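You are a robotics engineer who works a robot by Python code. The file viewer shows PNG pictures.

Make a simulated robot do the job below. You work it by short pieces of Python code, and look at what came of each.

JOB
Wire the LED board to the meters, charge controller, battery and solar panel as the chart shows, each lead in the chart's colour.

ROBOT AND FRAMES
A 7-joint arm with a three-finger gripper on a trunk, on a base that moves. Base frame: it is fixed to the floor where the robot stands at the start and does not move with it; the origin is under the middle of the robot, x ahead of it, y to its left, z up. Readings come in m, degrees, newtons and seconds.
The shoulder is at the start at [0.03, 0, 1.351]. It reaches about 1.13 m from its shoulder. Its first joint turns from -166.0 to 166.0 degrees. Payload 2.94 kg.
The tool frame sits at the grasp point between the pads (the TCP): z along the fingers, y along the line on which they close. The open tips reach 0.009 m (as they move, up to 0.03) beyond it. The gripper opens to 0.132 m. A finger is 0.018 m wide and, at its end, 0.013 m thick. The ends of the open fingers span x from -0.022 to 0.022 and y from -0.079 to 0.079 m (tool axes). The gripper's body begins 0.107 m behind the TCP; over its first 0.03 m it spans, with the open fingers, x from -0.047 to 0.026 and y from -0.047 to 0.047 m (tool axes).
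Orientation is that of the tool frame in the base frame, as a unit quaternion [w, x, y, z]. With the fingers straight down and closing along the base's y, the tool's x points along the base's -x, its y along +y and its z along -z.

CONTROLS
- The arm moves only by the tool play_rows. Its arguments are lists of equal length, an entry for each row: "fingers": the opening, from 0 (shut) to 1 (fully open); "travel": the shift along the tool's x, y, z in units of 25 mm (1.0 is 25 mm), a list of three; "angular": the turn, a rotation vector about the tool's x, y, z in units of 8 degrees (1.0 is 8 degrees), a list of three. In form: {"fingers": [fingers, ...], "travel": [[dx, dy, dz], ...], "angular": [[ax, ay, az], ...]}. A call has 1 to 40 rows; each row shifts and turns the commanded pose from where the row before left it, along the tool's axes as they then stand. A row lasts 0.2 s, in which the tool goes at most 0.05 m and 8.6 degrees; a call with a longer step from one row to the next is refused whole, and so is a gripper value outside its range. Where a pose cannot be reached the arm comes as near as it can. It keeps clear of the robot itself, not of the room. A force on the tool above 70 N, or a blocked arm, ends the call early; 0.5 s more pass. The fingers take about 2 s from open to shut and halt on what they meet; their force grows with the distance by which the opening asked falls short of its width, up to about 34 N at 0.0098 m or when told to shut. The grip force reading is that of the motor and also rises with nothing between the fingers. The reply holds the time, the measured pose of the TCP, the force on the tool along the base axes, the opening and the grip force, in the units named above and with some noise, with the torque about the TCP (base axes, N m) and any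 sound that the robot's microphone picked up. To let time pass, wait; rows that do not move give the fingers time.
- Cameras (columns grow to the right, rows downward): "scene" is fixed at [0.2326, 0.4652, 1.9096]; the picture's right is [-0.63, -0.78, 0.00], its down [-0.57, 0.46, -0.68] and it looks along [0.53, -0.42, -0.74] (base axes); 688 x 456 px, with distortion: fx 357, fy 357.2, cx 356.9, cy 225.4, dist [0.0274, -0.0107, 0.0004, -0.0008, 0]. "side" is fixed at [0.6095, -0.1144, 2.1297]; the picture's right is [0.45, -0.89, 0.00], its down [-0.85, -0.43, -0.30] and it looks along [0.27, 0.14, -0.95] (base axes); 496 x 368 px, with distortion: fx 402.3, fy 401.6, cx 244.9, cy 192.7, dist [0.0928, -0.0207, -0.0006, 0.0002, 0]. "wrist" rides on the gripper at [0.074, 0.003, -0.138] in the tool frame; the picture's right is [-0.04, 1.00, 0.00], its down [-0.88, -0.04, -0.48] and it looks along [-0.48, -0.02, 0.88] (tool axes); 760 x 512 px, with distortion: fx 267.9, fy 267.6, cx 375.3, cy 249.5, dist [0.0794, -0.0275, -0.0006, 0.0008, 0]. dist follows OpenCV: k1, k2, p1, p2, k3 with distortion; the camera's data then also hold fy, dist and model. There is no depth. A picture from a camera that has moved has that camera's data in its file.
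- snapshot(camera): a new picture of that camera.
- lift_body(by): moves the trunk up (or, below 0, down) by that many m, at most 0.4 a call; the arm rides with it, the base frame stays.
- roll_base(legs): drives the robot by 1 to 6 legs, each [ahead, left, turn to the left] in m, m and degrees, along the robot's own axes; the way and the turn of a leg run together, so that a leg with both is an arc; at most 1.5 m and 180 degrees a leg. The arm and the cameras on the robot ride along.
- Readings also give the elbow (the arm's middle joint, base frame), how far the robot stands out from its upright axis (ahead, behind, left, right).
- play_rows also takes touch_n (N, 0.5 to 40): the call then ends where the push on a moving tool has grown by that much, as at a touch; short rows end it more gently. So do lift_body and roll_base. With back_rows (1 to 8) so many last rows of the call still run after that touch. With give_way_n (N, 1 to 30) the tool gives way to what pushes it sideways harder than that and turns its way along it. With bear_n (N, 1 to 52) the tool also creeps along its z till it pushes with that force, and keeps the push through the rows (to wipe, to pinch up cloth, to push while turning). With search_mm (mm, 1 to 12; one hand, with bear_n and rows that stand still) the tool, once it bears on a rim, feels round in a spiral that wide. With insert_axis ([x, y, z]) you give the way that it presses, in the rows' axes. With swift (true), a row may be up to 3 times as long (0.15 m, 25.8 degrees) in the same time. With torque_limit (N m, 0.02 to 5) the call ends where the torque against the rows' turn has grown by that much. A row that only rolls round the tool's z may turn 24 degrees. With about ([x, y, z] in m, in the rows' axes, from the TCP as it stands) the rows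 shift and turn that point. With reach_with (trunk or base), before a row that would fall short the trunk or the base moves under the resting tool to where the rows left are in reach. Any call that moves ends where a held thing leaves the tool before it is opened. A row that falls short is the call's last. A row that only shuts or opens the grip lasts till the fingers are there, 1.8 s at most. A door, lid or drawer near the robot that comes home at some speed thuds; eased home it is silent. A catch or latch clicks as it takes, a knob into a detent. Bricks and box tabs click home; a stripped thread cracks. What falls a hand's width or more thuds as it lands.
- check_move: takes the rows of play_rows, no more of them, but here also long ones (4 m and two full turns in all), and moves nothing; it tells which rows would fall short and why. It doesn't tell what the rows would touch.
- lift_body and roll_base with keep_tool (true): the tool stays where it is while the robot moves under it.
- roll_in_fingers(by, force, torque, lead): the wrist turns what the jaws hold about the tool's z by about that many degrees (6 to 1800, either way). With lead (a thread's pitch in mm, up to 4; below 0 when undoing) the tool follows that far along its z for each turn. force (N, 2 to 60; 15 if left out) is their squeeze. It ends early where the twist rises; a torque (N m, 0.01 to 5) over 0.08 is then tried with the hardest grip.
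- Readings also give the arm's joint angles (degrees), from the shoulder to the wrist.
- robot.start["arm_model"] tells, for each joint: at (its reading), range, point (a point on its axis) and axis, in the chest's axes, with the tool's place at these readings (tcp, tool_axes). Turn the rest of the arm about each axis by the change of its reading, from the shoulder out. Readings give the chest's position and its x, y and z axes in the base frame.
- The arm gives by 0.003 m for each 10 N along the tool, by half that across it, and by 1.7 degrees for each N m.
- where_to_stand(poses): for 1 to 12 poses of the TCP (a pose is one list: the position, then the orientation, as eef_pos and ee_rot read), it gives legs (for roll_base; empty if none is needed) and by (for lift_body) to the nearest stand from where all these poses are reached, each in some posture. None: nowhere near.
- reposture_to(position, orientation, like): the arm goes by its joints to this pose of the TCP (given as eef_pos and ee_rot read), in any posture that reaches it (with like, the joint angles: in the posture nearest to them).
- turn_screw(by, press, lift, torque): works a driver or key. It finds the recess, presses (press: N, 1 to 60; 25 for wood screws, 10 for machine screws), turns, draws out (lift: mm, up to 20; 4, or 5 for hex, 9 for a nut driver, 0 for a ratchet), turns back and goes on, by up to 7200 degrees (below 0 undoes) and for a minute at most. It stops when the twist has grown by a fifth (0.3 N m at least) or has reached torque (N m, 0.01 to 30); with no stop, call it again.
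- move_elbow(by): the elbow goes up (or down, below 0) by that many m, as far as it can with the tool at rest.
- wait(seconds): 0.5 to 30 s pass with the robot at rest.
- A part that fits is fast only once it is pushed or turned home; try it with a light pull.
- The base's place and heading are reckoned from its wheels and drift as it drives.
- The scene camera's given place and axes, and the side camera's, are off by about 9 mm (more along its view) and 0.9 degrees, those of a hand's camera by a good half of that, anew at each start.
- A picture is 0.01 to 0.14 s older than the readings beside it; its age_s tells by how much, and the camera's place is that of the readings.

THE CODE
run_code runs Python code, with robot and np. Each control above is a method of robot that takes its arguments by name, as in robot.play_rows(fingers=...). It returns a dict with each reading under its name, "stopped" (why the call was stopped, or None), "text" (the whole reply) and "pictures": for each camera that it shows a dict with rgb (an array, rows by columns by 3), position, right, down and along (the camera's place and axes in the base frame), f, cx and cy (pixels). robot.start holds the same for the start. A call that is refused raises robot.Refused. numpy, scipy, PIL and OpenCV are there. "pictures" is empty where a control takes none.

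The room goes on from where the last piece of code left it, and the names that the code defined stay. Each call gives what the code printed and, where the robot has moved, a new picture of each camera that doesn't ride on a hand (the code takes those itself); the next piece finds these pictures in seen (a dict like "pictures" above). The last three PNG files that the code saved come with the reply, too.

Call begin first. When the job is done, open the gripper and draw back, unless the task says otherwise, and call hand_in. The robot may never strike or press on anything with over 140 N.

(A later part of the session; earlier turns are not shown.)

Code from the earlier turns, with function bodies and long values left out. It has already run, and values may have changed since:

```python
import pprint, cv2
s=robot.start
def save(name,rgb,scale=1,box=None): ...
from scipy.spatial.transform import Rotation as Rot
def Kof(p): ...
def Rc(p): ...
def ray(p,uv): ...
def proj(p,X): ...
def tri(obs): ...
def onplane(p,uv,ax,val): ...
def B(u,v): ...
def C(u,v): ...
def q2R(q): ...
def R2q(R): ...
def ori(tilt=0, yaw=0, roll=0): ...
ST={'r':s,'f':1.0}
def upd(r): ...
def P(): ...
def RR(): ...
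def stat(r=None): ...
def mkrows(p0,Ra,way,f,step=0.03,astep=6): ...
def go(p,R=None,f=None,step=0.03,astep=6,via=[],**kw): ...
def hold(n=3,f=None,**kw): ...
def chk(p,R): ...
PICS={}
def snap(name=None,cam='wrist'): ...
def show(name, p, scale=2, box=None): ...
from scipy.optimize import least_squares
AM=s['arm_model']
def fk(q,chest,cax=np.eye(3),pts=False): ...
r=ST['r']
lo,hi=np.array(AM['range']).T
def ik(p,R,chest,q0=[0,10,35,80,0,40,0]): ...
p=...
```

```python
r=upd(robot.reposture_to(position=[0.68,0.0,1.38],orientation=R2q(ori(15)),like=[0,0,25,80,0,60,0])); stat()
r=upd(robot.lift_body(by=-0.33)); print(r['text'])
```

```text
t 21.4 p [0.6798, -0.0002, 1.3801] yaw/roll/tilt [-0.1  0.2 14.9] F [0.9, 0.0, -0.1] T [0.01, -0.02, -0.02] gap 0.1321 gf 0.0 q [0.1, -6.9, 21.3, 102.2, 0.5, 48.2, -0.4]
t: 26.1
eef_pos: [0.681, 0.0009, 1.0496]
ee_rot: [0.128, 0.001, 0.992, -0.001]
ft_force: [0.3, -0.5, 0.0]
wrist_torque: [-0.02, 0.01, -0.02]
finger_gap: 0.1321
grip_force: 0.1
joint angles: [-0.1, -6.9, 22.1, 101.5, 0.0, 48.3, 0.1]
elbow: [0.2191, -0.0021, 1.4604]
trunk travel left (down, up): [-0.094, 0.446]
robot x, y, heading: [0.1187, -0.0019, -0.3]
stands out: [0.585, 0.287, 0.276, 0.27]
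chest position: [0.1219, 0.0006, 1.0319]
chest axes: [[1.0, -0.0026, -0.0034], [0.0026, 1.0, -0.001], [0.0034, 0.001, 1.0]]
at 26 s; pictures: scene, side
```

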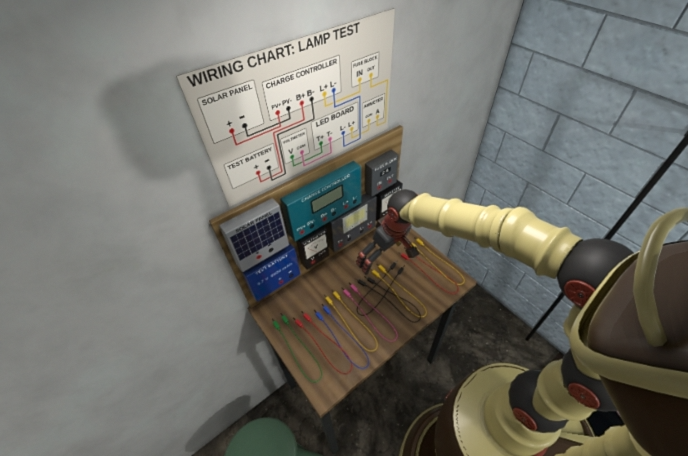

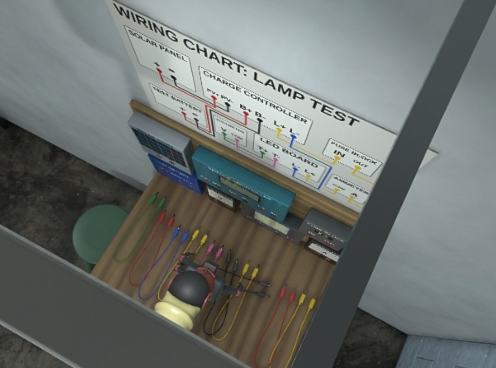

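```python
def sgo(p,R=None,via=[],**kw):
    rows=mkrows(P(),RR(),list(via)+[(p,R)],ST['f'],0.05,10)
    t=robot.check_move(**rows)['text']
    if 'every row is in reach' not in t: raise RuntimeError(t)
    return go(p,R,via=via,**kw)
def avg(n=4):
    ps=[];Rs=[]
    for i in range(n):
        r=upd(robot.wait(seconds=0.5));ps.append(P());Rs.append(RR())
    return np.mean(ps,0),Rot.from_matrix(Rs).mean().as_matrix()
views=[((0.80,0.0,0.93),20,0,0),((0.80,0.12,0.93),20,0,0),((0.80,0.24,0.93),20,0,0),((0.80,0.24,1.10),25,0,0),((0.80,0.12,1.10),25,0,0),((0.80,0,1.10),25,0,0),((0.80,-0.12,1.10),25,0,0),((0.80,-0.24,1.10),25,0,0),((0.80,-0.24,0.93),20,0,0),((0.80,-0.12,0.93),20,0,0),
((0.76,-0.10,1.0),15,30,0),((0.76,0.1,1.0),15,-30,0),((0.76,0.0,1.0),15,0,25),((0.76,0.0,1.0),15,0,-25),((0.78,0.0,1.0),-5,0,0),((0.78,0,1.05),38,0,0)]
for i,(p,t,y,ro) in enumerate(views):
    sgo(p,ori(t,y,ro)); robot.wait(seconds=0.5); pa,Ra=avg(2); q=snap('c%d'%i); q['P']=pa;q['R']=Ra; stat()
def sheet(name,ps,cols=2,scale=1,box=None):
    ims=[p['rgb'][::-1,::-1] for p in ps]
    if box: ims=[im[box[1]:box[3],box[0]:box[2]] for im in ims]
    while len(ims)%cols: ims.append(ims[0]*0)
    save(name,np.vstack([np.hstack(ims[i:i+cols]) for i in range(0,len(ims),cols)]),scale)
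sheet('a.png',[PICS['c%d'%i] for i in range(0,4)])
sheet('b.png',[PICS['c%d'%i] for i in range(10,14)])
```

```text
t 29.2 p [0.8003, -0.0016, 0.9289] yaw/roll/tilt [-0.   0.  20.1] F [-0.1, -0.3, 1.1] T [0.06, -0.01, 0.0] gap 0.1321 gf 0.1 q [0.1, 9.4, 27.4, 91.5, 0.4, 31.2, -0.7]
t 32.6 p [0.7985, 0.1207, 0.9321] yaw/roll/tilt [-0.   0.  20.1] F [0.0, 1.2, -0.4] T [0.01, -0.03, -0.01] gap 0.1321 gf 0.0 q [-12.3, 10.7, 27.1, 89.5, -7.5, 32.9, 17.6]
t 35.4 p [0.8014, 0.2441, 0.9287] yaw/roll/tilt [ 0.1 -0.  20.1] F [0.1, -0.5, -0.4] T [0.05, 0.03, -0.02] gap 0.1321 gf 0.0 q [-23.6, 16.1, 25.9, 82.8, -13.0, 36.9, 32.5]
t 38.5 p [0.7973, 0.2349, 1.1014] yaw/roll/tilt [-0.  -0.1 24.8] F [-0.4, -0.1, 0.4] T [-0.01, -0.01, 0.02] gap 0.1321 gf 0.1 q [-23.9, 8.6, 18.8, 80.3, -12.9, 49.9, 30.2]
t 41.2 p [0.8018, 0.1211, 1.1012] yaw/roll/tilt [-0.1  0.  25. ] F [0.8, -0.2, -0.2] T [0.0, -0.02, -0.01] gap 0.1321 gf 0.1 q [-12.8, 4.1, 19.8, 85.1, -7.1, 46.6, 16.4]
t 44.0 p [0.8009, 0.0017, 1.0988] yaw/roll/tilt [ 0.1  0.1 25. ] F [0.0, -0.3, -0.2] T [0.01, 0.01, -0.01] gap 0.1321 gf 0.0 q [-0.2, 2.1, 20.5, 87.4, 0.2, 45.0, 0.0]
t 47.1 p [0.8002, -0.122, 1.0988] yaw/roll/tilt [ 0.1  0.1 25. ] F [0.0, -0.9, -0.3] T [0.01, -0.02, -0.03] gap 0.1321 gf 0.1 q [12.7, 3.9, 20.2, 85.2, 7.7, 46.3, -16.9]
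t 50.5 p [0.8009, -0.2371, 1.1006] yaw/roll/tilt [ 0.2  0.2 25. ] F [0.6, 0.3, 0.6] T [-0.02, -0.02, -0.02] gap 0.1321 gf 0.1 q [23.8, 9.1, 19.1, 79.3, 13.1, 50.1, -30.4]
t 53.6 p [0.7985, -0.2452, 0.9296] yaw/roll/tilt [-0.  -0.2 20. ] F [0.6, -0.7, 0.2] T [-0.01, -0.01, 0.01] gap 0.1321 gf 0.0 q [23.5, 15.4, 26.7, 82.7, 12.8, 37.0, -32.6]
t 57.1 p [0.8019, -0.1184, 0.9305] yaw/roll/tilt [-0.3 -0.2 20. ] F [0.2, -0.1, -0.3] T [-0.02, 0.01, -0.02] gap 0.1321 gf 0.1 q [11.7, 10.6, 28.0, 88.4, 7.1, 33.3, -17.0]
t 60.4 p [0.7596, -0.0983, 1.0004] yaw/roll/tilt [30.   0.3 14.9] F [-0.6, -0.6, 0.1] T [0.0, -0.01, 0.0] gap 0.1321 gf 0.1 q [13.7, 7.0, 24.5, 87.2, 13.7, 51.1, -51.3]
t 64.6 p [0.7587, 0.0994, 1.0005] yaw/roll/tilt [-29.9   0.1  15.3] F [0.6, 0.1, -0.3] T [0.03, -0.03, 0.0] gap 0.1321 gf 0.0 q [-13.9, 6.8, 24.5, 87.5, -13.5, 50.5, 51.3]
t 68.0 p [0.7591, 0.0006, 0.9998] yaw/roll/tilt [ 0.  25.4 15.2] F [-1.0, -0.5, 0.1] T [0.01, -0.02, -0.02] gap 0.1321 gf 0.0 q [11.4, 4.6, 28.5, 88.8, 35.4, 52.4, -28.7]
t 71.8 p [0.7605, -0.0003, 0.9997] yaw/roll/tilt [ -0.1 -25.1  14.9] F [-0.5, -0.4, -0.3] T [-0.02, -0.01, -0.03] gap 0.1321 gf 0.0 q [-11.5, 5.1, 28.0, 88.8, -34.9, 52.4, 28.4]
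t 75.6 p [0.7819, -0.0014, 0.9992] yaw/roll/tilt [ 0.1 -0.1 -5.2] F [0.4, 0.0, -0.2] T [0.01, -0.04, 0.03] gap 0.1321 gf 0.0 q [0.0, 20.8, 18.6, 72.9, 0.0, 72.6, -0.3]
t 79.2 p [0.7789, 0.0013, 1.0499] yaw/roll/tilt [ 0.1  0.1 37.7] F [-0.4, 0.6, -0.5] T [-0.01, -0.02, 0.0] gap 0.1321 gf 0.0 q [-0.2, -8.6, 30.6, 99.7, 0.2, 20.4, -0.1]
at 79 s; pictures: scene, side, a.png, b.png
```

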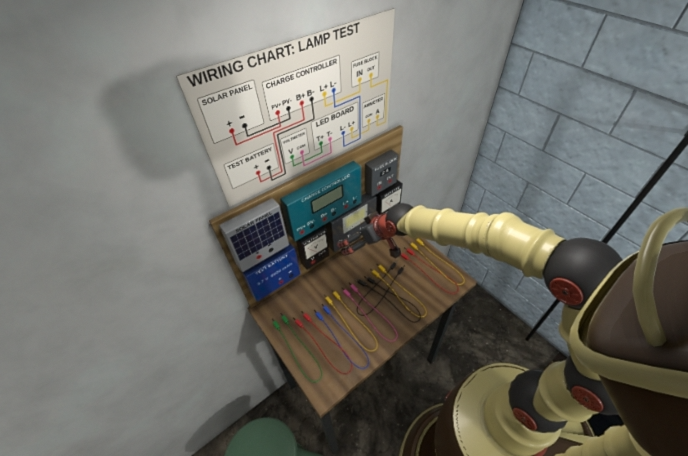

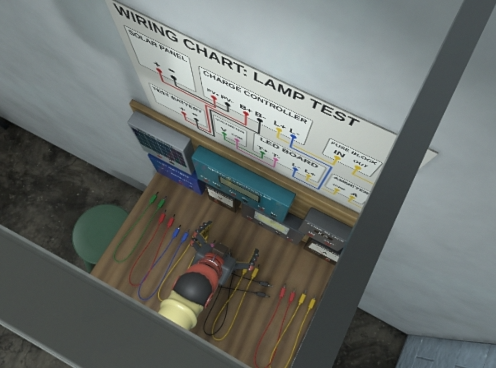

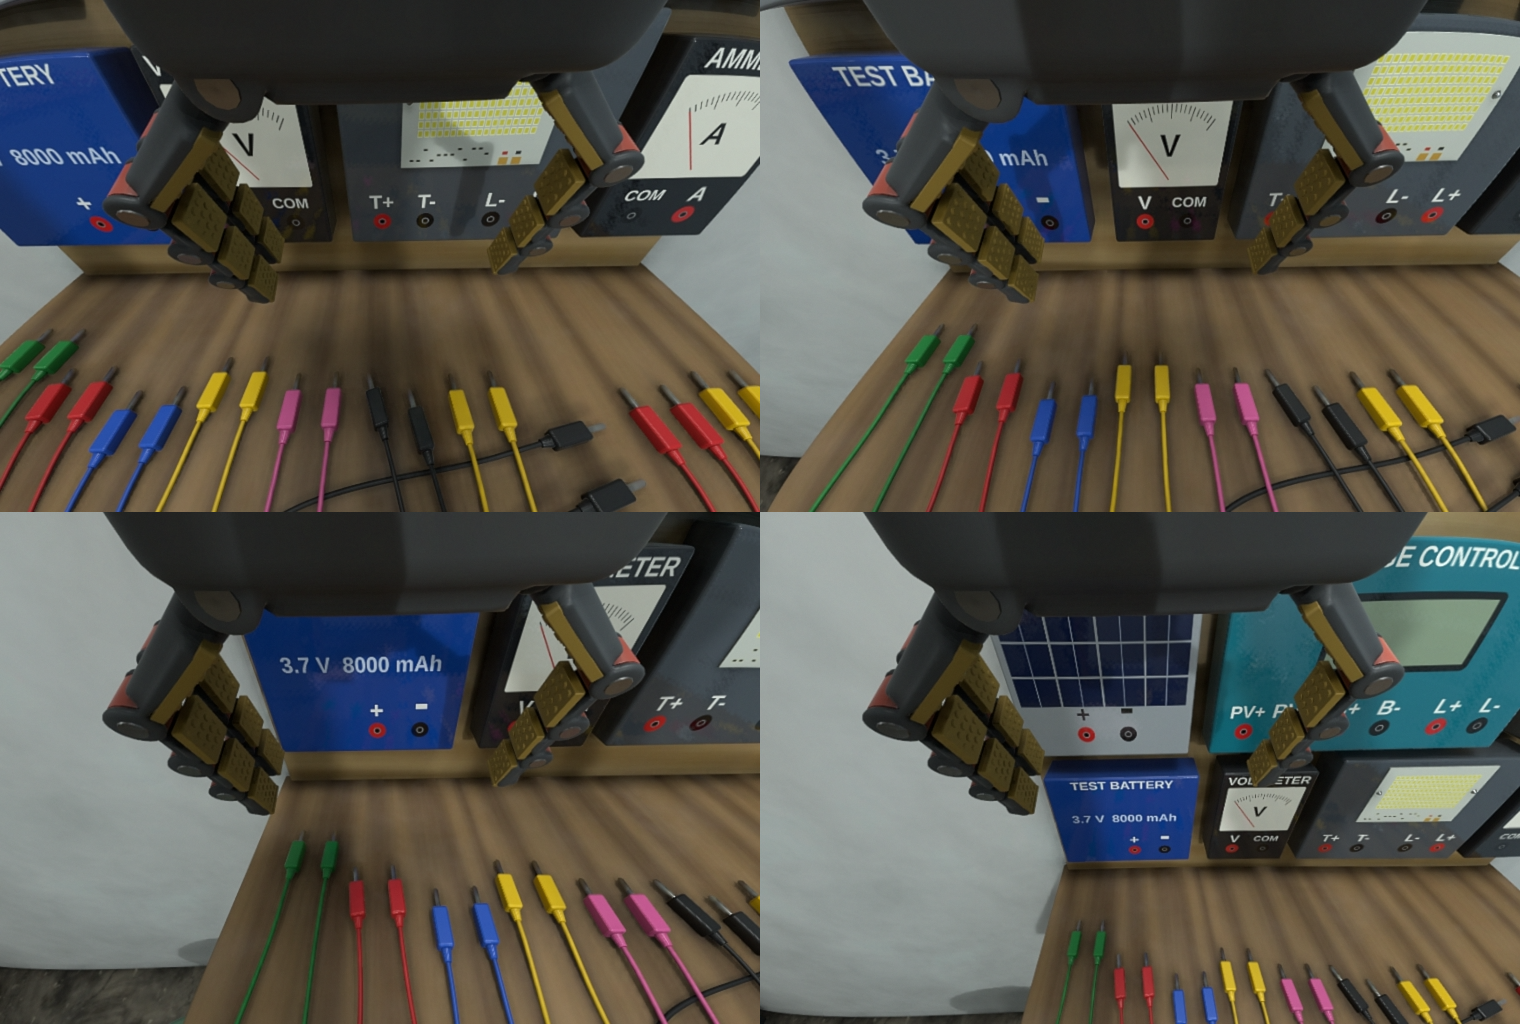

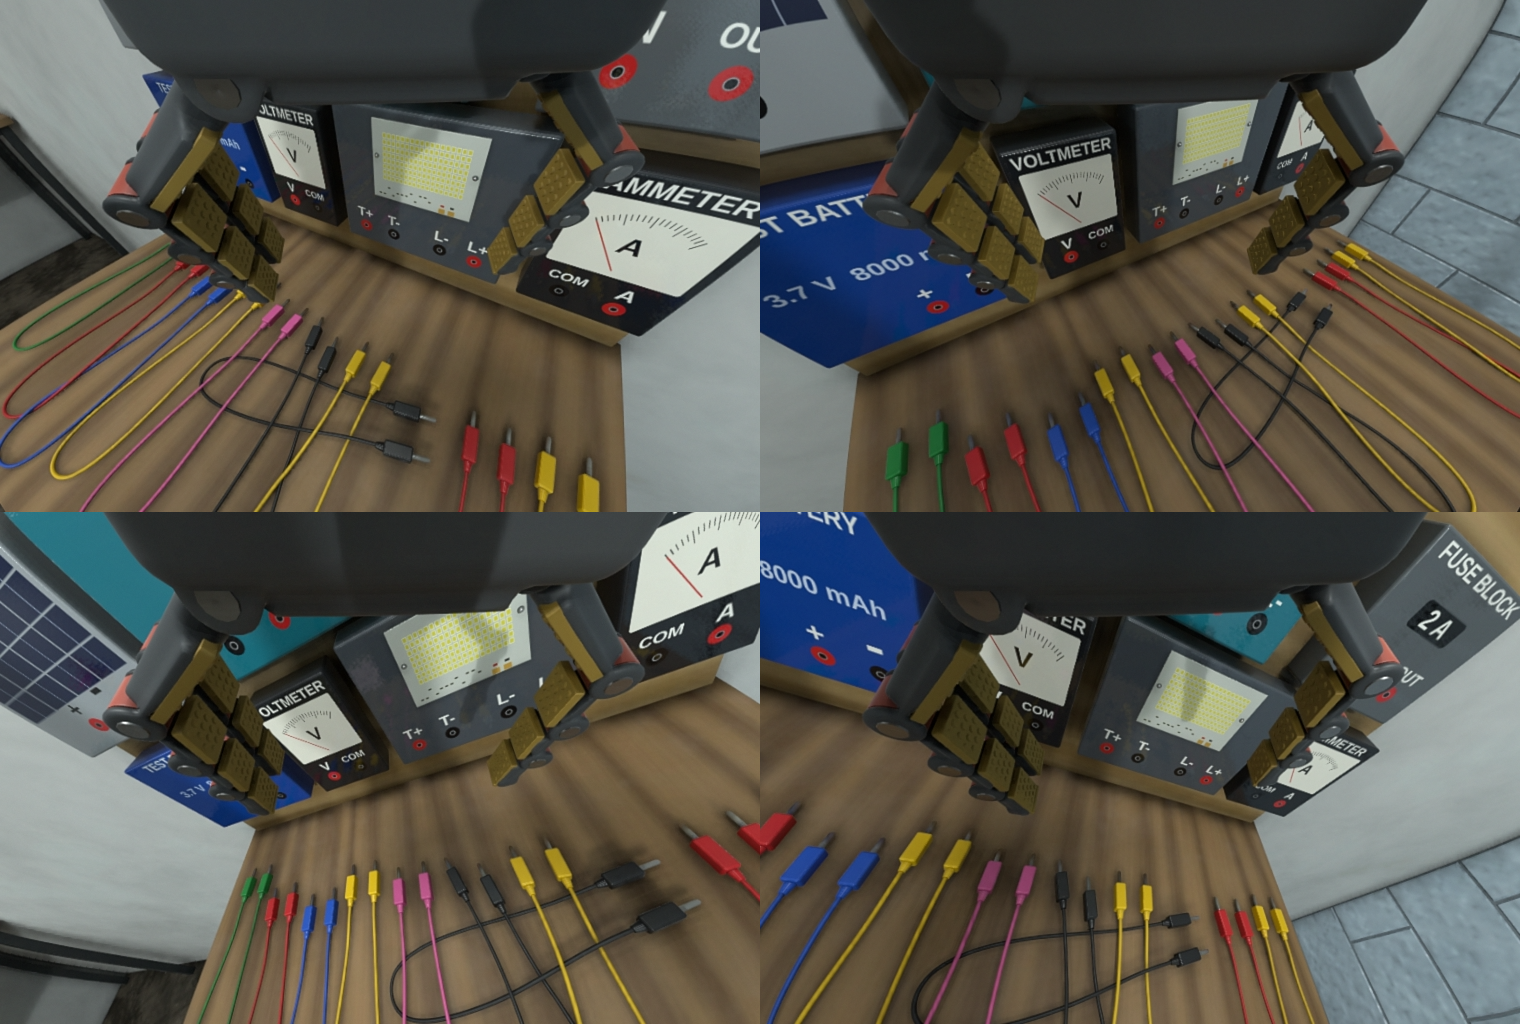

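```python
def U(u,v,sc=2,box=(0,0)):
    return (759-((u+0.5)/sc-0.5+box[0]),511-((v+0.5)/sc-0.5+box[1]))
v0=PICS['v0']
print(tri([(v0,U(767,599)),(PICS['c0'],U(381,222,1)),(PICS['c2'],U(655,723-512,1))]))
print(tri([(v0,U(190,365)),(PICS['c3'],U(1086-760,734-512,1))]))
print(tri([(v0,U(1143,595)),(PICS['c10'],U(613,309,1))]))
px={'S+':(190,365),'PV+':(494,366),'PV-':(567,365),'B+':(660,365),'B-':(730,364),'CL+':(824,362),'CL-':(894,361),'Bat+':(414,608),'Bat-':(473,606),'V':(601,603),'VCOM':(657,602),'T+':(767,599),'T-':(822,598),'L-':(905,597),'L+':(961,596),'ACOM':(1079,595),'A':(1143,595)}
X0=tri([(v0,U(767,599)),(PICS['c0'],U(381,222,1)),(PICS['c2'],U(655,723-512,1))])[0][0]
JK={k:onplane(v0,U(*v),0,X0) for k,v in px.items()}
JK['S-']=onplane(PICS['c3'],U(1128-760,734-512,1),0,X0)
JK['IN']=onplane(PICS['c10'],U(618,71,1),0,X0);JK['OUT']=onplane(PICS['c10'],U(731,83,1),0,X0)
for k,v in JK.items():print(k,v)
# nominal hand-eye
hs=[(p['R'].T@(p['position']-p['P']),p['R'].T@Rc(p)) for k,p in PICS.items() if k[0]=='c' and k[1].isdigit()]
t_nom=np.mean([h[0] for h in hs],0);R_nom=Rot.from_matrix([h[1] for h in hs]).mean().as_matrix()
print(t_nom,np.std([h[0] for h in hs],0),R_nom,[round(np.degrees(Rot.from_matrix(R_nom.T@h[1]).magnitude()),2) for h in hs])
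sheet('a.png',[PICS['c%d'%i] for i in range(4,8)])
sheet('b.png',[PICS['c%d'%i] for i in (8,9,14,15)])
```

```text
(array([ 0.8934, -0.0028,  0.8969]), array([0.0011, 0.0014, 0.0004]))
(array([0.905 , 0.2875, 1.0718]), array([0.0002, 0.0002]))
(array([ 0.875 , -0.2586,  0.908 ]), array([0., 0.]))
S+ [0.8934 0.276  1.076 ]
PV+ [0.8934 0.1338 1.0735]
PV- [0.8934 0.0974 1.0735]
B+ [0.8934 0.0498 1.0727]
B- [0.8934 0.0131 1.0723]
CL+ [ 0.8934 -0.0368  1.0719]
CL- [ 0.8934 -0.0741  1.071 ]
Bat+ [0.8934 0.2392 0.905 ]
Bat- [0.8934 0.2008 0.9042]
V [0.8934 0.1146 0.9012]
VCOM [0.8934 0.0754 0.8997]
T+ [ 0.8934 -0.0036  0.898 ]
T- [ 0.8934 -0.0437  0.8969]
L- [ 0.8934 -0.1045  0.8948]
L+ [ 0.8934 -0.1453  0.8939]
ACOM [ 0.8934 -0.2309  0.8912]
A [ 0.8934 -0.277   0.8893]
S- [0.8934 0.2468 1.0763]
IN [ 0.8934 -0.179   1.0702]
OUT [ 0.8934 -0.2297  1.0699]
[ 0.0737  0.003  -0.1382] [0.0008 0.0009 0.0006] [[-0.0435 -0.8789 -0.475 ]
 [ 0.9991 -0.0384 -0.0204]
 [-0.0003 -0.4754  0.8798]] [np.float64(0.12), np.float64(0.22), np.float64(0.14), np.float64(0.08), np.float64(0.13), np.float64(0.16), np.float64(0.19), np.float64(0.14), np.float64(0.2), np.float64(0.15), np.float64(0.13), np.float64(0.15), np.float64(0.13), np.float64(0.16), np.float64(0.1), np.float64(0.15)]
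at 79 s; pictures: a.png, b.png
```

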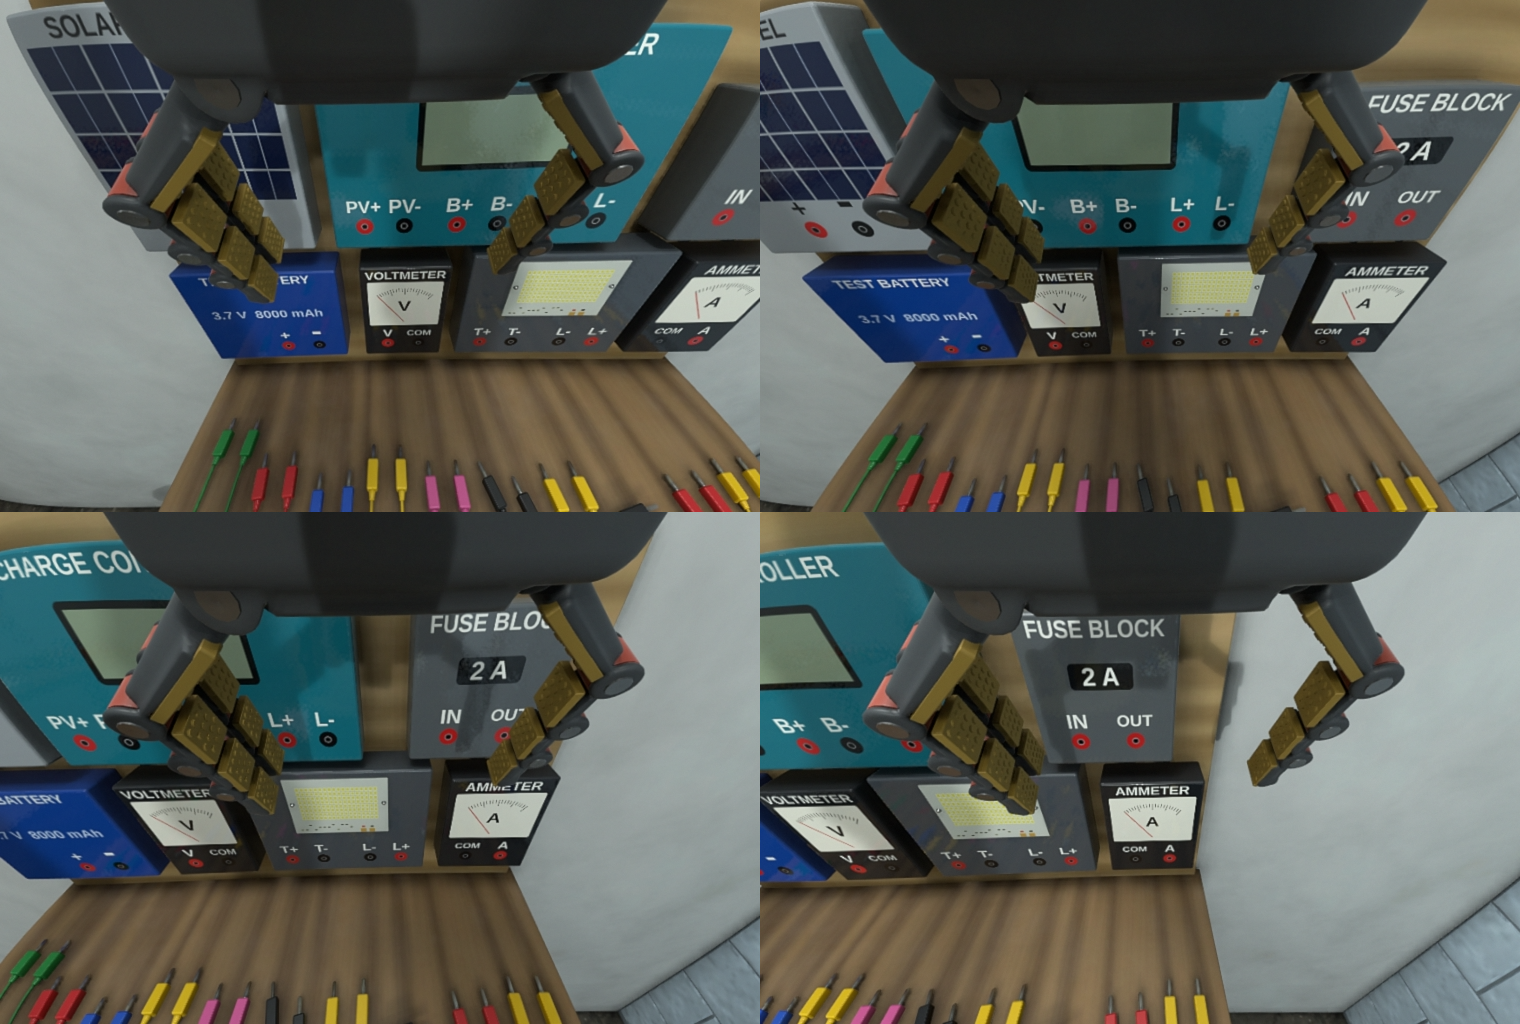

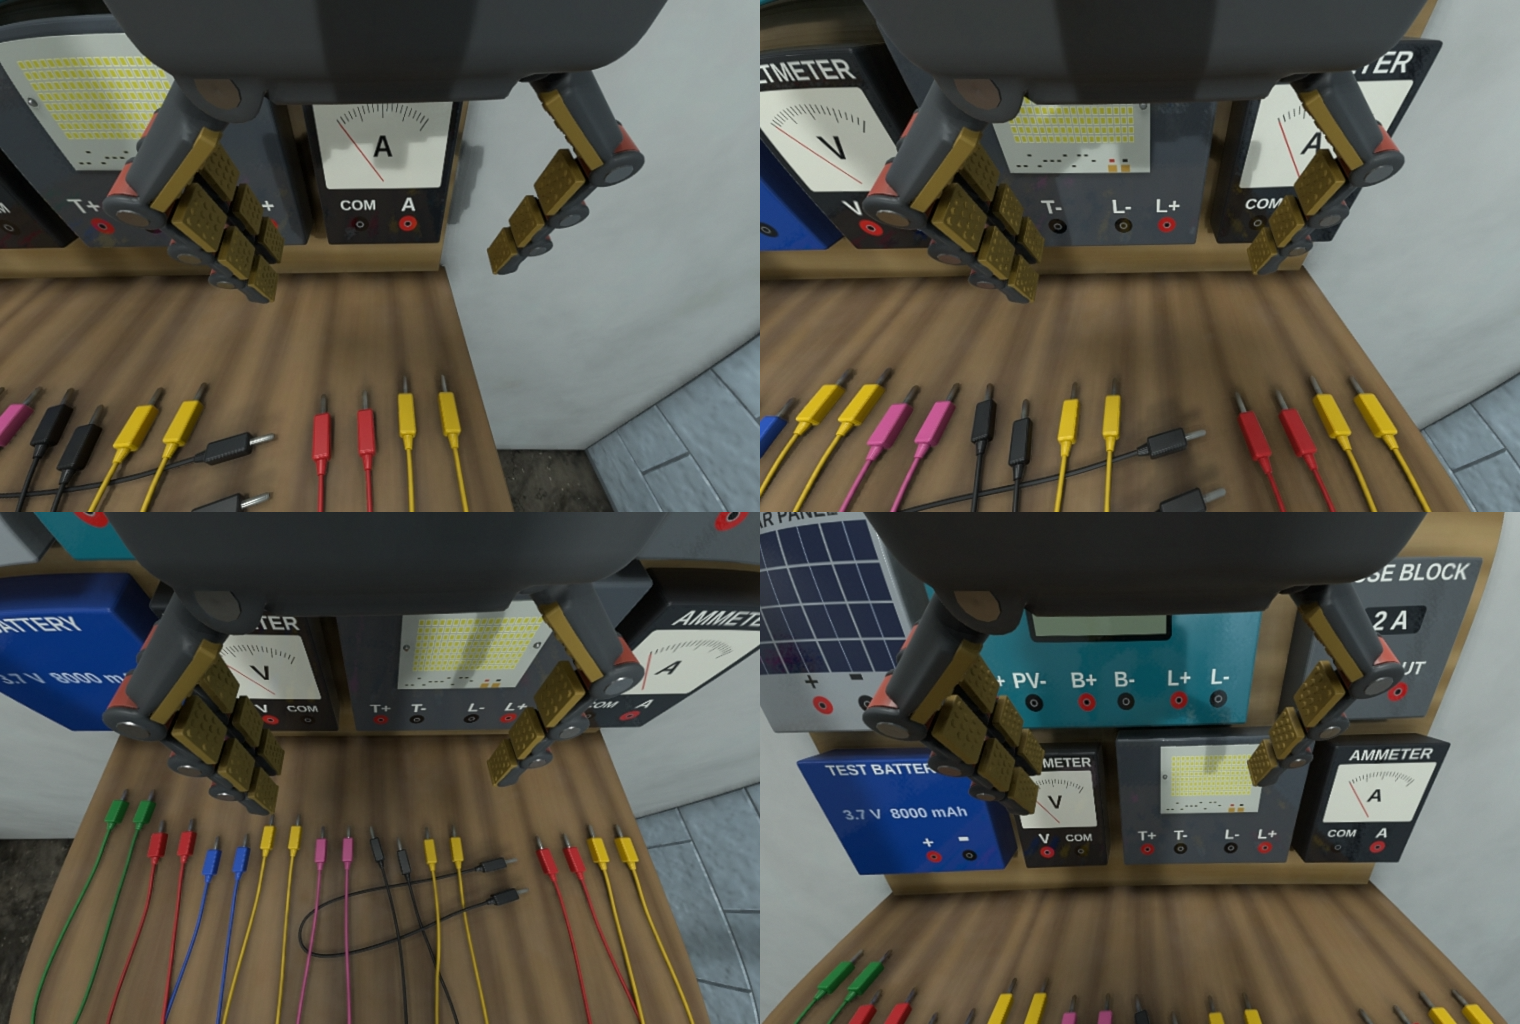

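```python
def projf(p,X):
    Xc=(X-p['position'])@Rc(p); z=np.maximum(Xc[...,2],1e-6); x=Xc[...,0]/z;y=Xc[...,1]/z
    k1,k2,p1,p2,k3=p['dist'];r2=x*x+y*y;f=1+k1*r2+k2*r2*r2
    u=p['f']*(x*f+2*p1*x*y+p2*(r2+2*x*x))+p['cx'];v=p['fy']*(y*f+p1*(r2+2*y*y)+2*p2*x*y)+p['cy']
    bad=(r2>3.0)|(Xc[...,2]<=0);return np.stack([np.where(bad,-999,u),np.where(bad,-999,v)],-1)
def rect(p,c,e1,e2,w,h,res):
    a=(np.arange(int(round(w/res))+1)*res-w/2);b=(np.arange(int(round(h/res))+1)*res-h/2)
    X=np.array(c)+a[None,:,None]*np.array(e1)+b[:,None,None]*np.array(e2)
    uv=projf(p,X).astype(np.float32)
    return cv2.remap(np.ascontiguousarray(p['rgb']).astype(np.uint8),uv[...,0],uv[...,1],cv2.INTER_CUBIC)
PY=-2.5
def pax():
    a=np.radians(PY);return np.array([np.cos(a),np.sin(a),0]),np.array([np.sin(a),-np.cos(a),0]),np.array([0,0,-1.])
def onpl(p,uv,c,n):
    o,d=ray(p,uv);return o+d*((np.array(c)-o)@n)/(d@n)
n_,e1_,e2_=pax()
JK={k:onpl(v0,U(*v),[0.8925,0,0],n_) for k,v in px.items()}
JK['S-']=onpl(PICS['c3'],U(1128-760,734-512,1),[0.8925,0,0],n_)
JK['IN']=onpl(PICS['c7'],U(1080-760,742-512,1),[0.8925,0,0],n_);JK['OUT']=onpl(PICS['c7'],U(1136-760,740-512,1),[0.8925,0,0],n_)
CV=['c%d'%i for i in range(16)]
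rows=[np.hstack([rect(PICS[c],JK[k],e1_,e2_,0.032,0.032,0.0004) for k in JK]) for c in CV]
save('a.png',np.vstack(rows))
```

```text
at 79 s; pictures: a.png
```

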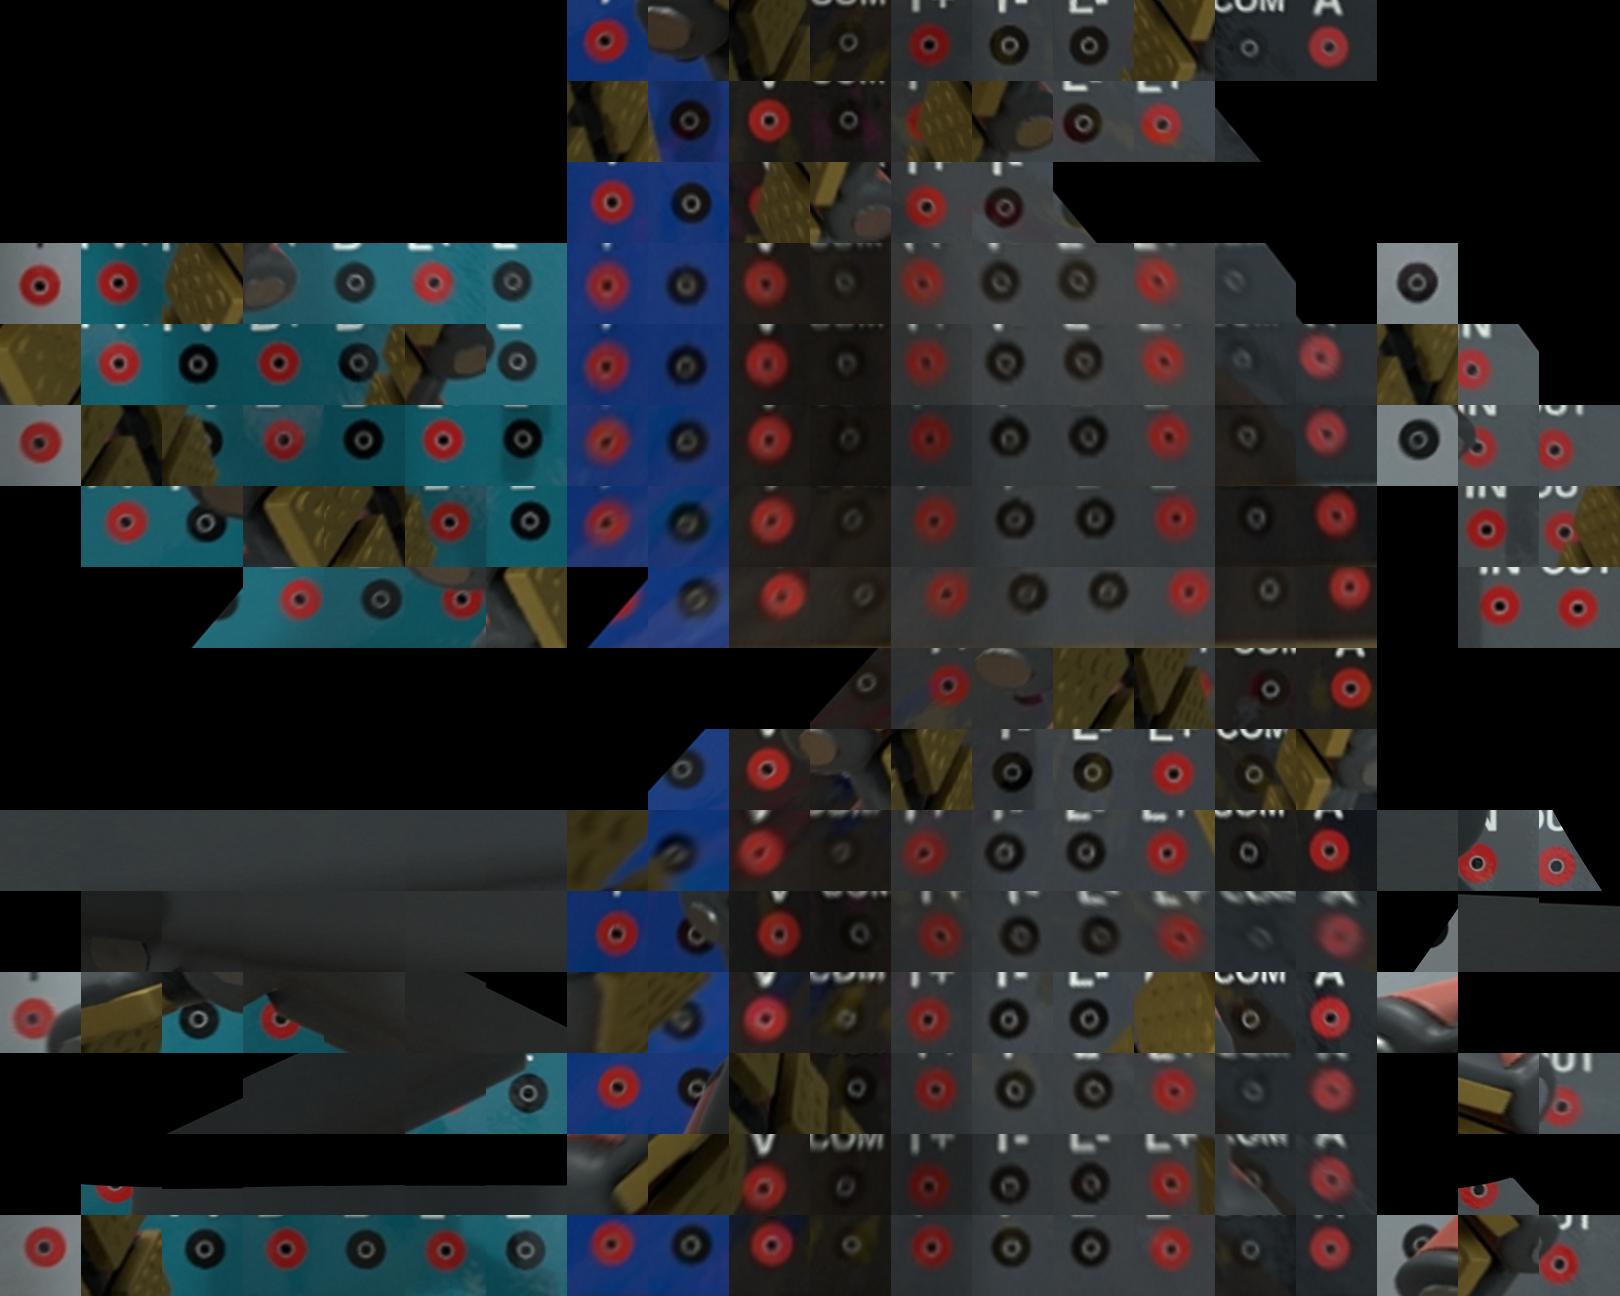

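```python
def findjack(p,X,sr=0.011,res=0.0004):
    n_,e1_,e2_=pax();Rr=0.0108;W=2*(sr+Rr)+2*res
    im=rect(p,X,e1_,e2_,W,W,res).astype(np.float32)
    k=int(Rr/res);yy,xx=np.mgrid[-k:k+1,-k:k+1];rr=np.hypot(xx,yy);M=(rr<=k).astype(np.float32);N=M.sum()
    S=cv2.filter2D(im,-1,M);S2=cv2.filter2D(im*im,-1,M);tot=(S2-S*S/N).sum(2)
    ex=-S*S/N
    for a in np.arange(0,k,1.5):
        m=((rr>=a)&(rr<a+1.5)&(rr<=k)).astype(np.float32)
        if a+1.5>=k: m=((rr>=a)&(rr<=k)).astype(np.float32)
        ex=ex+cv2.filter2D(im,-1,m)**2/m.sum()
    sc_=(ex.sum(2)/(tot+N*6))[k:-k,k:-k]
    j,i=np.unravel_index(sc_.argmax(),sc_.shape)
    if min(i,j)<1 or max(i,j)>sc_.shape[0]-2: return None,0,None
    di=(sc_[j,i-1]-sc_[j,i+1])/(2*(sc_[j,i-1]-2*sc_[j,i]+sc_[j,i+1]));dj=(sc_[j-1,i]-sc_[j+1,i])/(2*(sc_[j-1,i]-2*sc_[j,i]+sc_[j+1,i]))
    Y=X+e1_*((i+di+k)*res-W/2)+e2_*((j+dj+k)*res-W/2)
    return projf(p,Y),sc_[j,i],Y
names=list(JK);obs=[]
for c in CV:
    for k in names:
        uv,scr,Y=findjack(PICS[c],JK[k])
        if scr>0.62 or (scr>0.4 and 'COM' in k): obs.append((c,k,uv,scr))
print(len(obs))
# tool pose implied by each picture's own camera data
HE={'t':t_nom.copy(),'R':R_nom.copy()}
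def cam(p,t=None,R=None,dp=np.zeros(6)):
    t=HE['t'] if t is None else t;R=HE['R'] if R is None else R
    Rt=Rot.from_rotvec(dp[3:]).as_matrix()@p['R'];q=dict(p);q['position']=p['P']+dp[:3]+Rt@t;M=Rt@R
    q['right'],q['down'],q['along']=M.T;return q
def BA(obs):
    def un(x):
        return t_nom+x[:3],R_nom@Rot.from_rotvec(x[3:6]).as_matrix(),x[6:66].reshape(20,3),x[66:].reshape(-1,6)
    grp={c:([names.index(o[1]) for o in obs if o[0]==c],np.array([o[2] for o in obs if o[0]==c])) for c in CV}
    def res(x):
        t,R,J,D=un(x);out=[]
        for i,c in enumerate(CV):
            out.append(((projf(cam(PICS[c],t,R,D[i]),J[grp[c][0]])-grp[c][1])/0.25).ravel())
        return np.r_[np.concatenate(out),(D[:,:3]/0.0005).ravel(),(D[:,3:]/0.002).ravel(),x[:3]/0.006,x[3:6]/0.012]
    o=least_squares(res,np.r_[np.zeros(6),np.array([JK[k] for k in names]).ravel(),np.zeros(6*len(CV))],loss='soft_l1',x_scale=0.001)
    cov=np.linalg.inv(o.jac.T@o.jac)
    return un(o.x),o,np.sqrt(np.diag(cov))
(t,R,J,D),o,sg=BA(obs)
e=np.linalg.norm(o.fun[:2*len(obs)].reshape(-1,2),axis=1)*0.25;print(np.percentile(e,[50,80,95,100]))
obs=[ob for ob,ee in zip(obs,e) if ee<0.9]
(t,R,J,D),o,sg=BA(obs)
print(o.x[:3],np.degrees(o.x[3:6]),sg[:9]);print(np.c_[D[:,:3]*1000,np.degrees(D[:,3:])].round(2))
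HE={'t':t,'R':R}
for k,j in zip(names,J): JK[k]=j;print(k,j)
```

```text
166
[ 0.0639  0.1024  0.1934 14.1471]
[ 0.0067  0.0019 -0.0056] [-0.1926  0.1053 -0.2762] [0.0008 0.0008 0.0008 0.002  0.0014 0.0012 0.001  0.0008 0.0009]
[[-0.41  0.17  0.28  0.01 -0.01  0.14]
 [ 0.33  0.25  0.12  0.   -0.02  0.13]
 [ 0.32 -0.7   0.01  0.03 -0.01  0.01]
 [-0.46  0.16 -0.3   0.02 -0.01 -0.06]
 [ 0.02  0.68  0.16  0.05  0.02  0.14]
 [ 0.05 -0.16  0.3   0.    0.03 -0.09]
 [ 0.56  0.47  0.09  0.07 -0.01 -0.07]
 [-0.24 -0.41 -0.48 -0.03  0.09 -0.11]
 [ 0.28  0.35  0.05 -0.04 -0.01 -0.02]
 [-0.23 -0.19  0.46 -0.04 -0.02  0.05]
 [-0.61 -0.28  0.04  0.07 -0.03 -0.04]
 [-0.08  0.45 -0.55  0.05  0.06  0.09]
 [ 0.4   0.21 -0.16 -0.02  0.04 -0.08]
 [ 0.43 -0.14  0.15 -0.04 -0.03  0.09]
 [ 0.03 -0.61 -0.43  0.    0.03 -0.02]
 [-0.51 -0.32  0.02 -0.07 -0.03 -0.04]]
S+ [0.8944 0.2888 1.0752]
PV+ [0.891  0.1391 1.0751]
PV- [0.89   0.102  1.0751]
B+ [0.8892 0.053  1.075 ]
B- [0.8883 0.0161 1.075 ]
CL+ [ 0.8871 -0.0338  1.075 ]
CL- [ 0.8863 -0.0709  1.075 ]
Bat+ [0.894  0.2487 0.9   ]
Bat- [0.8929 0.2087 0.9001]
V [0.8911 0.119  0.9   ]
VCOM [0.8897 0.0789 0.9001]
T+ [ 0.888  -0.0011  0.9002]
T- [ 0.8871 -0.041   0.9002]
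L- [ 0.8857 -0.1009  0.9002]
L+ [ 0.8848 -0.1409  0.9001]
ACOM [ 0.8826 -0.2238  0.9002]
A [ 0.8818 -0.2678  0.9003]
S- [0.8935 0.2488 1.0752]
IN [ 0.8836 -0.1809  1.0752]
OUT [ 0.8822 -0.2304  1.0753]
at 79 s; pictures: none, as the robot has not moved
```

```python
PY=-1.35
CMD={}
def sync(n=4):
    p,R=avg(n);CMD['p']=p;CMD['R']=R;return p,R
def go(p,R=None,f=None,step=0.03,astep=6,via=[],check=True,**kw):
    if f is not None: ST['f']=f
    way=list(via)+[(p,R)]
    if check and np.linalg.norm(np.array(p)-CMD['p'])+len(via)>0.03:
        t=robot.check_move(**mkrows(CMD['p'],CMD['R'],way,ST['f'],0.08,15))['text']
        if 'every row is in reach' not in t: raise RuntimeError(t)
    rows=mkrows(CMD['p'],CMD['R'],way,ST['f'],step,astep)
    n=len(rows['travel']);ok=True
    for i in range(0,n,40):
        r=upd(robot.play_rows(**{k:v[i:i+40] for k,v in rows.items()},**kw))
        if r.get('stopped') or 'out of reach' in r['text']: ok=False;break
    if ok:
        CMD['p']=np.array(p,float)
        for _,Rw in way:
            if Rw is not None: CMD['R']=Rw.copy()
    else:
        print([l for l in r['text'].split('\n') if l.split(':')[0] not in s])
        CMD['p']=P();CMD['R']=RR()
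    return r
def look(name=None,n=3):
    pa,Ra=avg(n);q=snap();q['P']=pa;q['R']=Ra;q=cam(q)
    if name: PICS[name]=q
    return q
def err(q): return np.round((q['P']-CMD['p'])*1000,1),np.round(np.degrees(Rot.from_matrix(q['R']@CMD['R'].T).as_rotvec()),2)
for c in CV: PICS[c]=cam(PICS[c],dp=D[CV.index(c)])
sync(6)
go((0.72,0.2,0.93),ori(-20));a=look('t0');print(err(a))
go((0.72,0.05,0.93));b=look('t1');print(err(b))
go((0.72,-0.12,0.93));c=look('t2');print(err(c))
go((0.72,-0.25,0.93));d=look('t3');print(err(d))
sheet('a.png',[a,b,c,d])
go((0.80,-0.0,0.93),ori(15),f=0.11);hold(5);e=look('g');stat();show('b.png',e,3,(200,80,560,400))
```

```text
(array([ 0.7, -0.2, -2.6]), array([-0.11, -0.19,  0.02]))
(array([-2.9,  0.8,  1.1]), array([-0.13, -0.19, -0.09]))
(array([-0.6, -2.2, -1.5]), array([ 0.  , -0.19,  0.  ]))
(array([-0.2, -2.1, -1. ]), array([ 0.02, -0.08,  0.11]))
t 102.7 p [0.7989, -0.0001, 0.9305] yaw/roll/tilt [-0.   0.  15.2] F [0.3, -0.4, 0.0] T [-0.01, 0.01, 0.0] gap 0.0145 gf 0.0 q [-0.1, 10.4, 28.9, 86.2, 0.1, 38.9, -0.1]
at 103 s; pictures: scene, side, a.png, b.png
```

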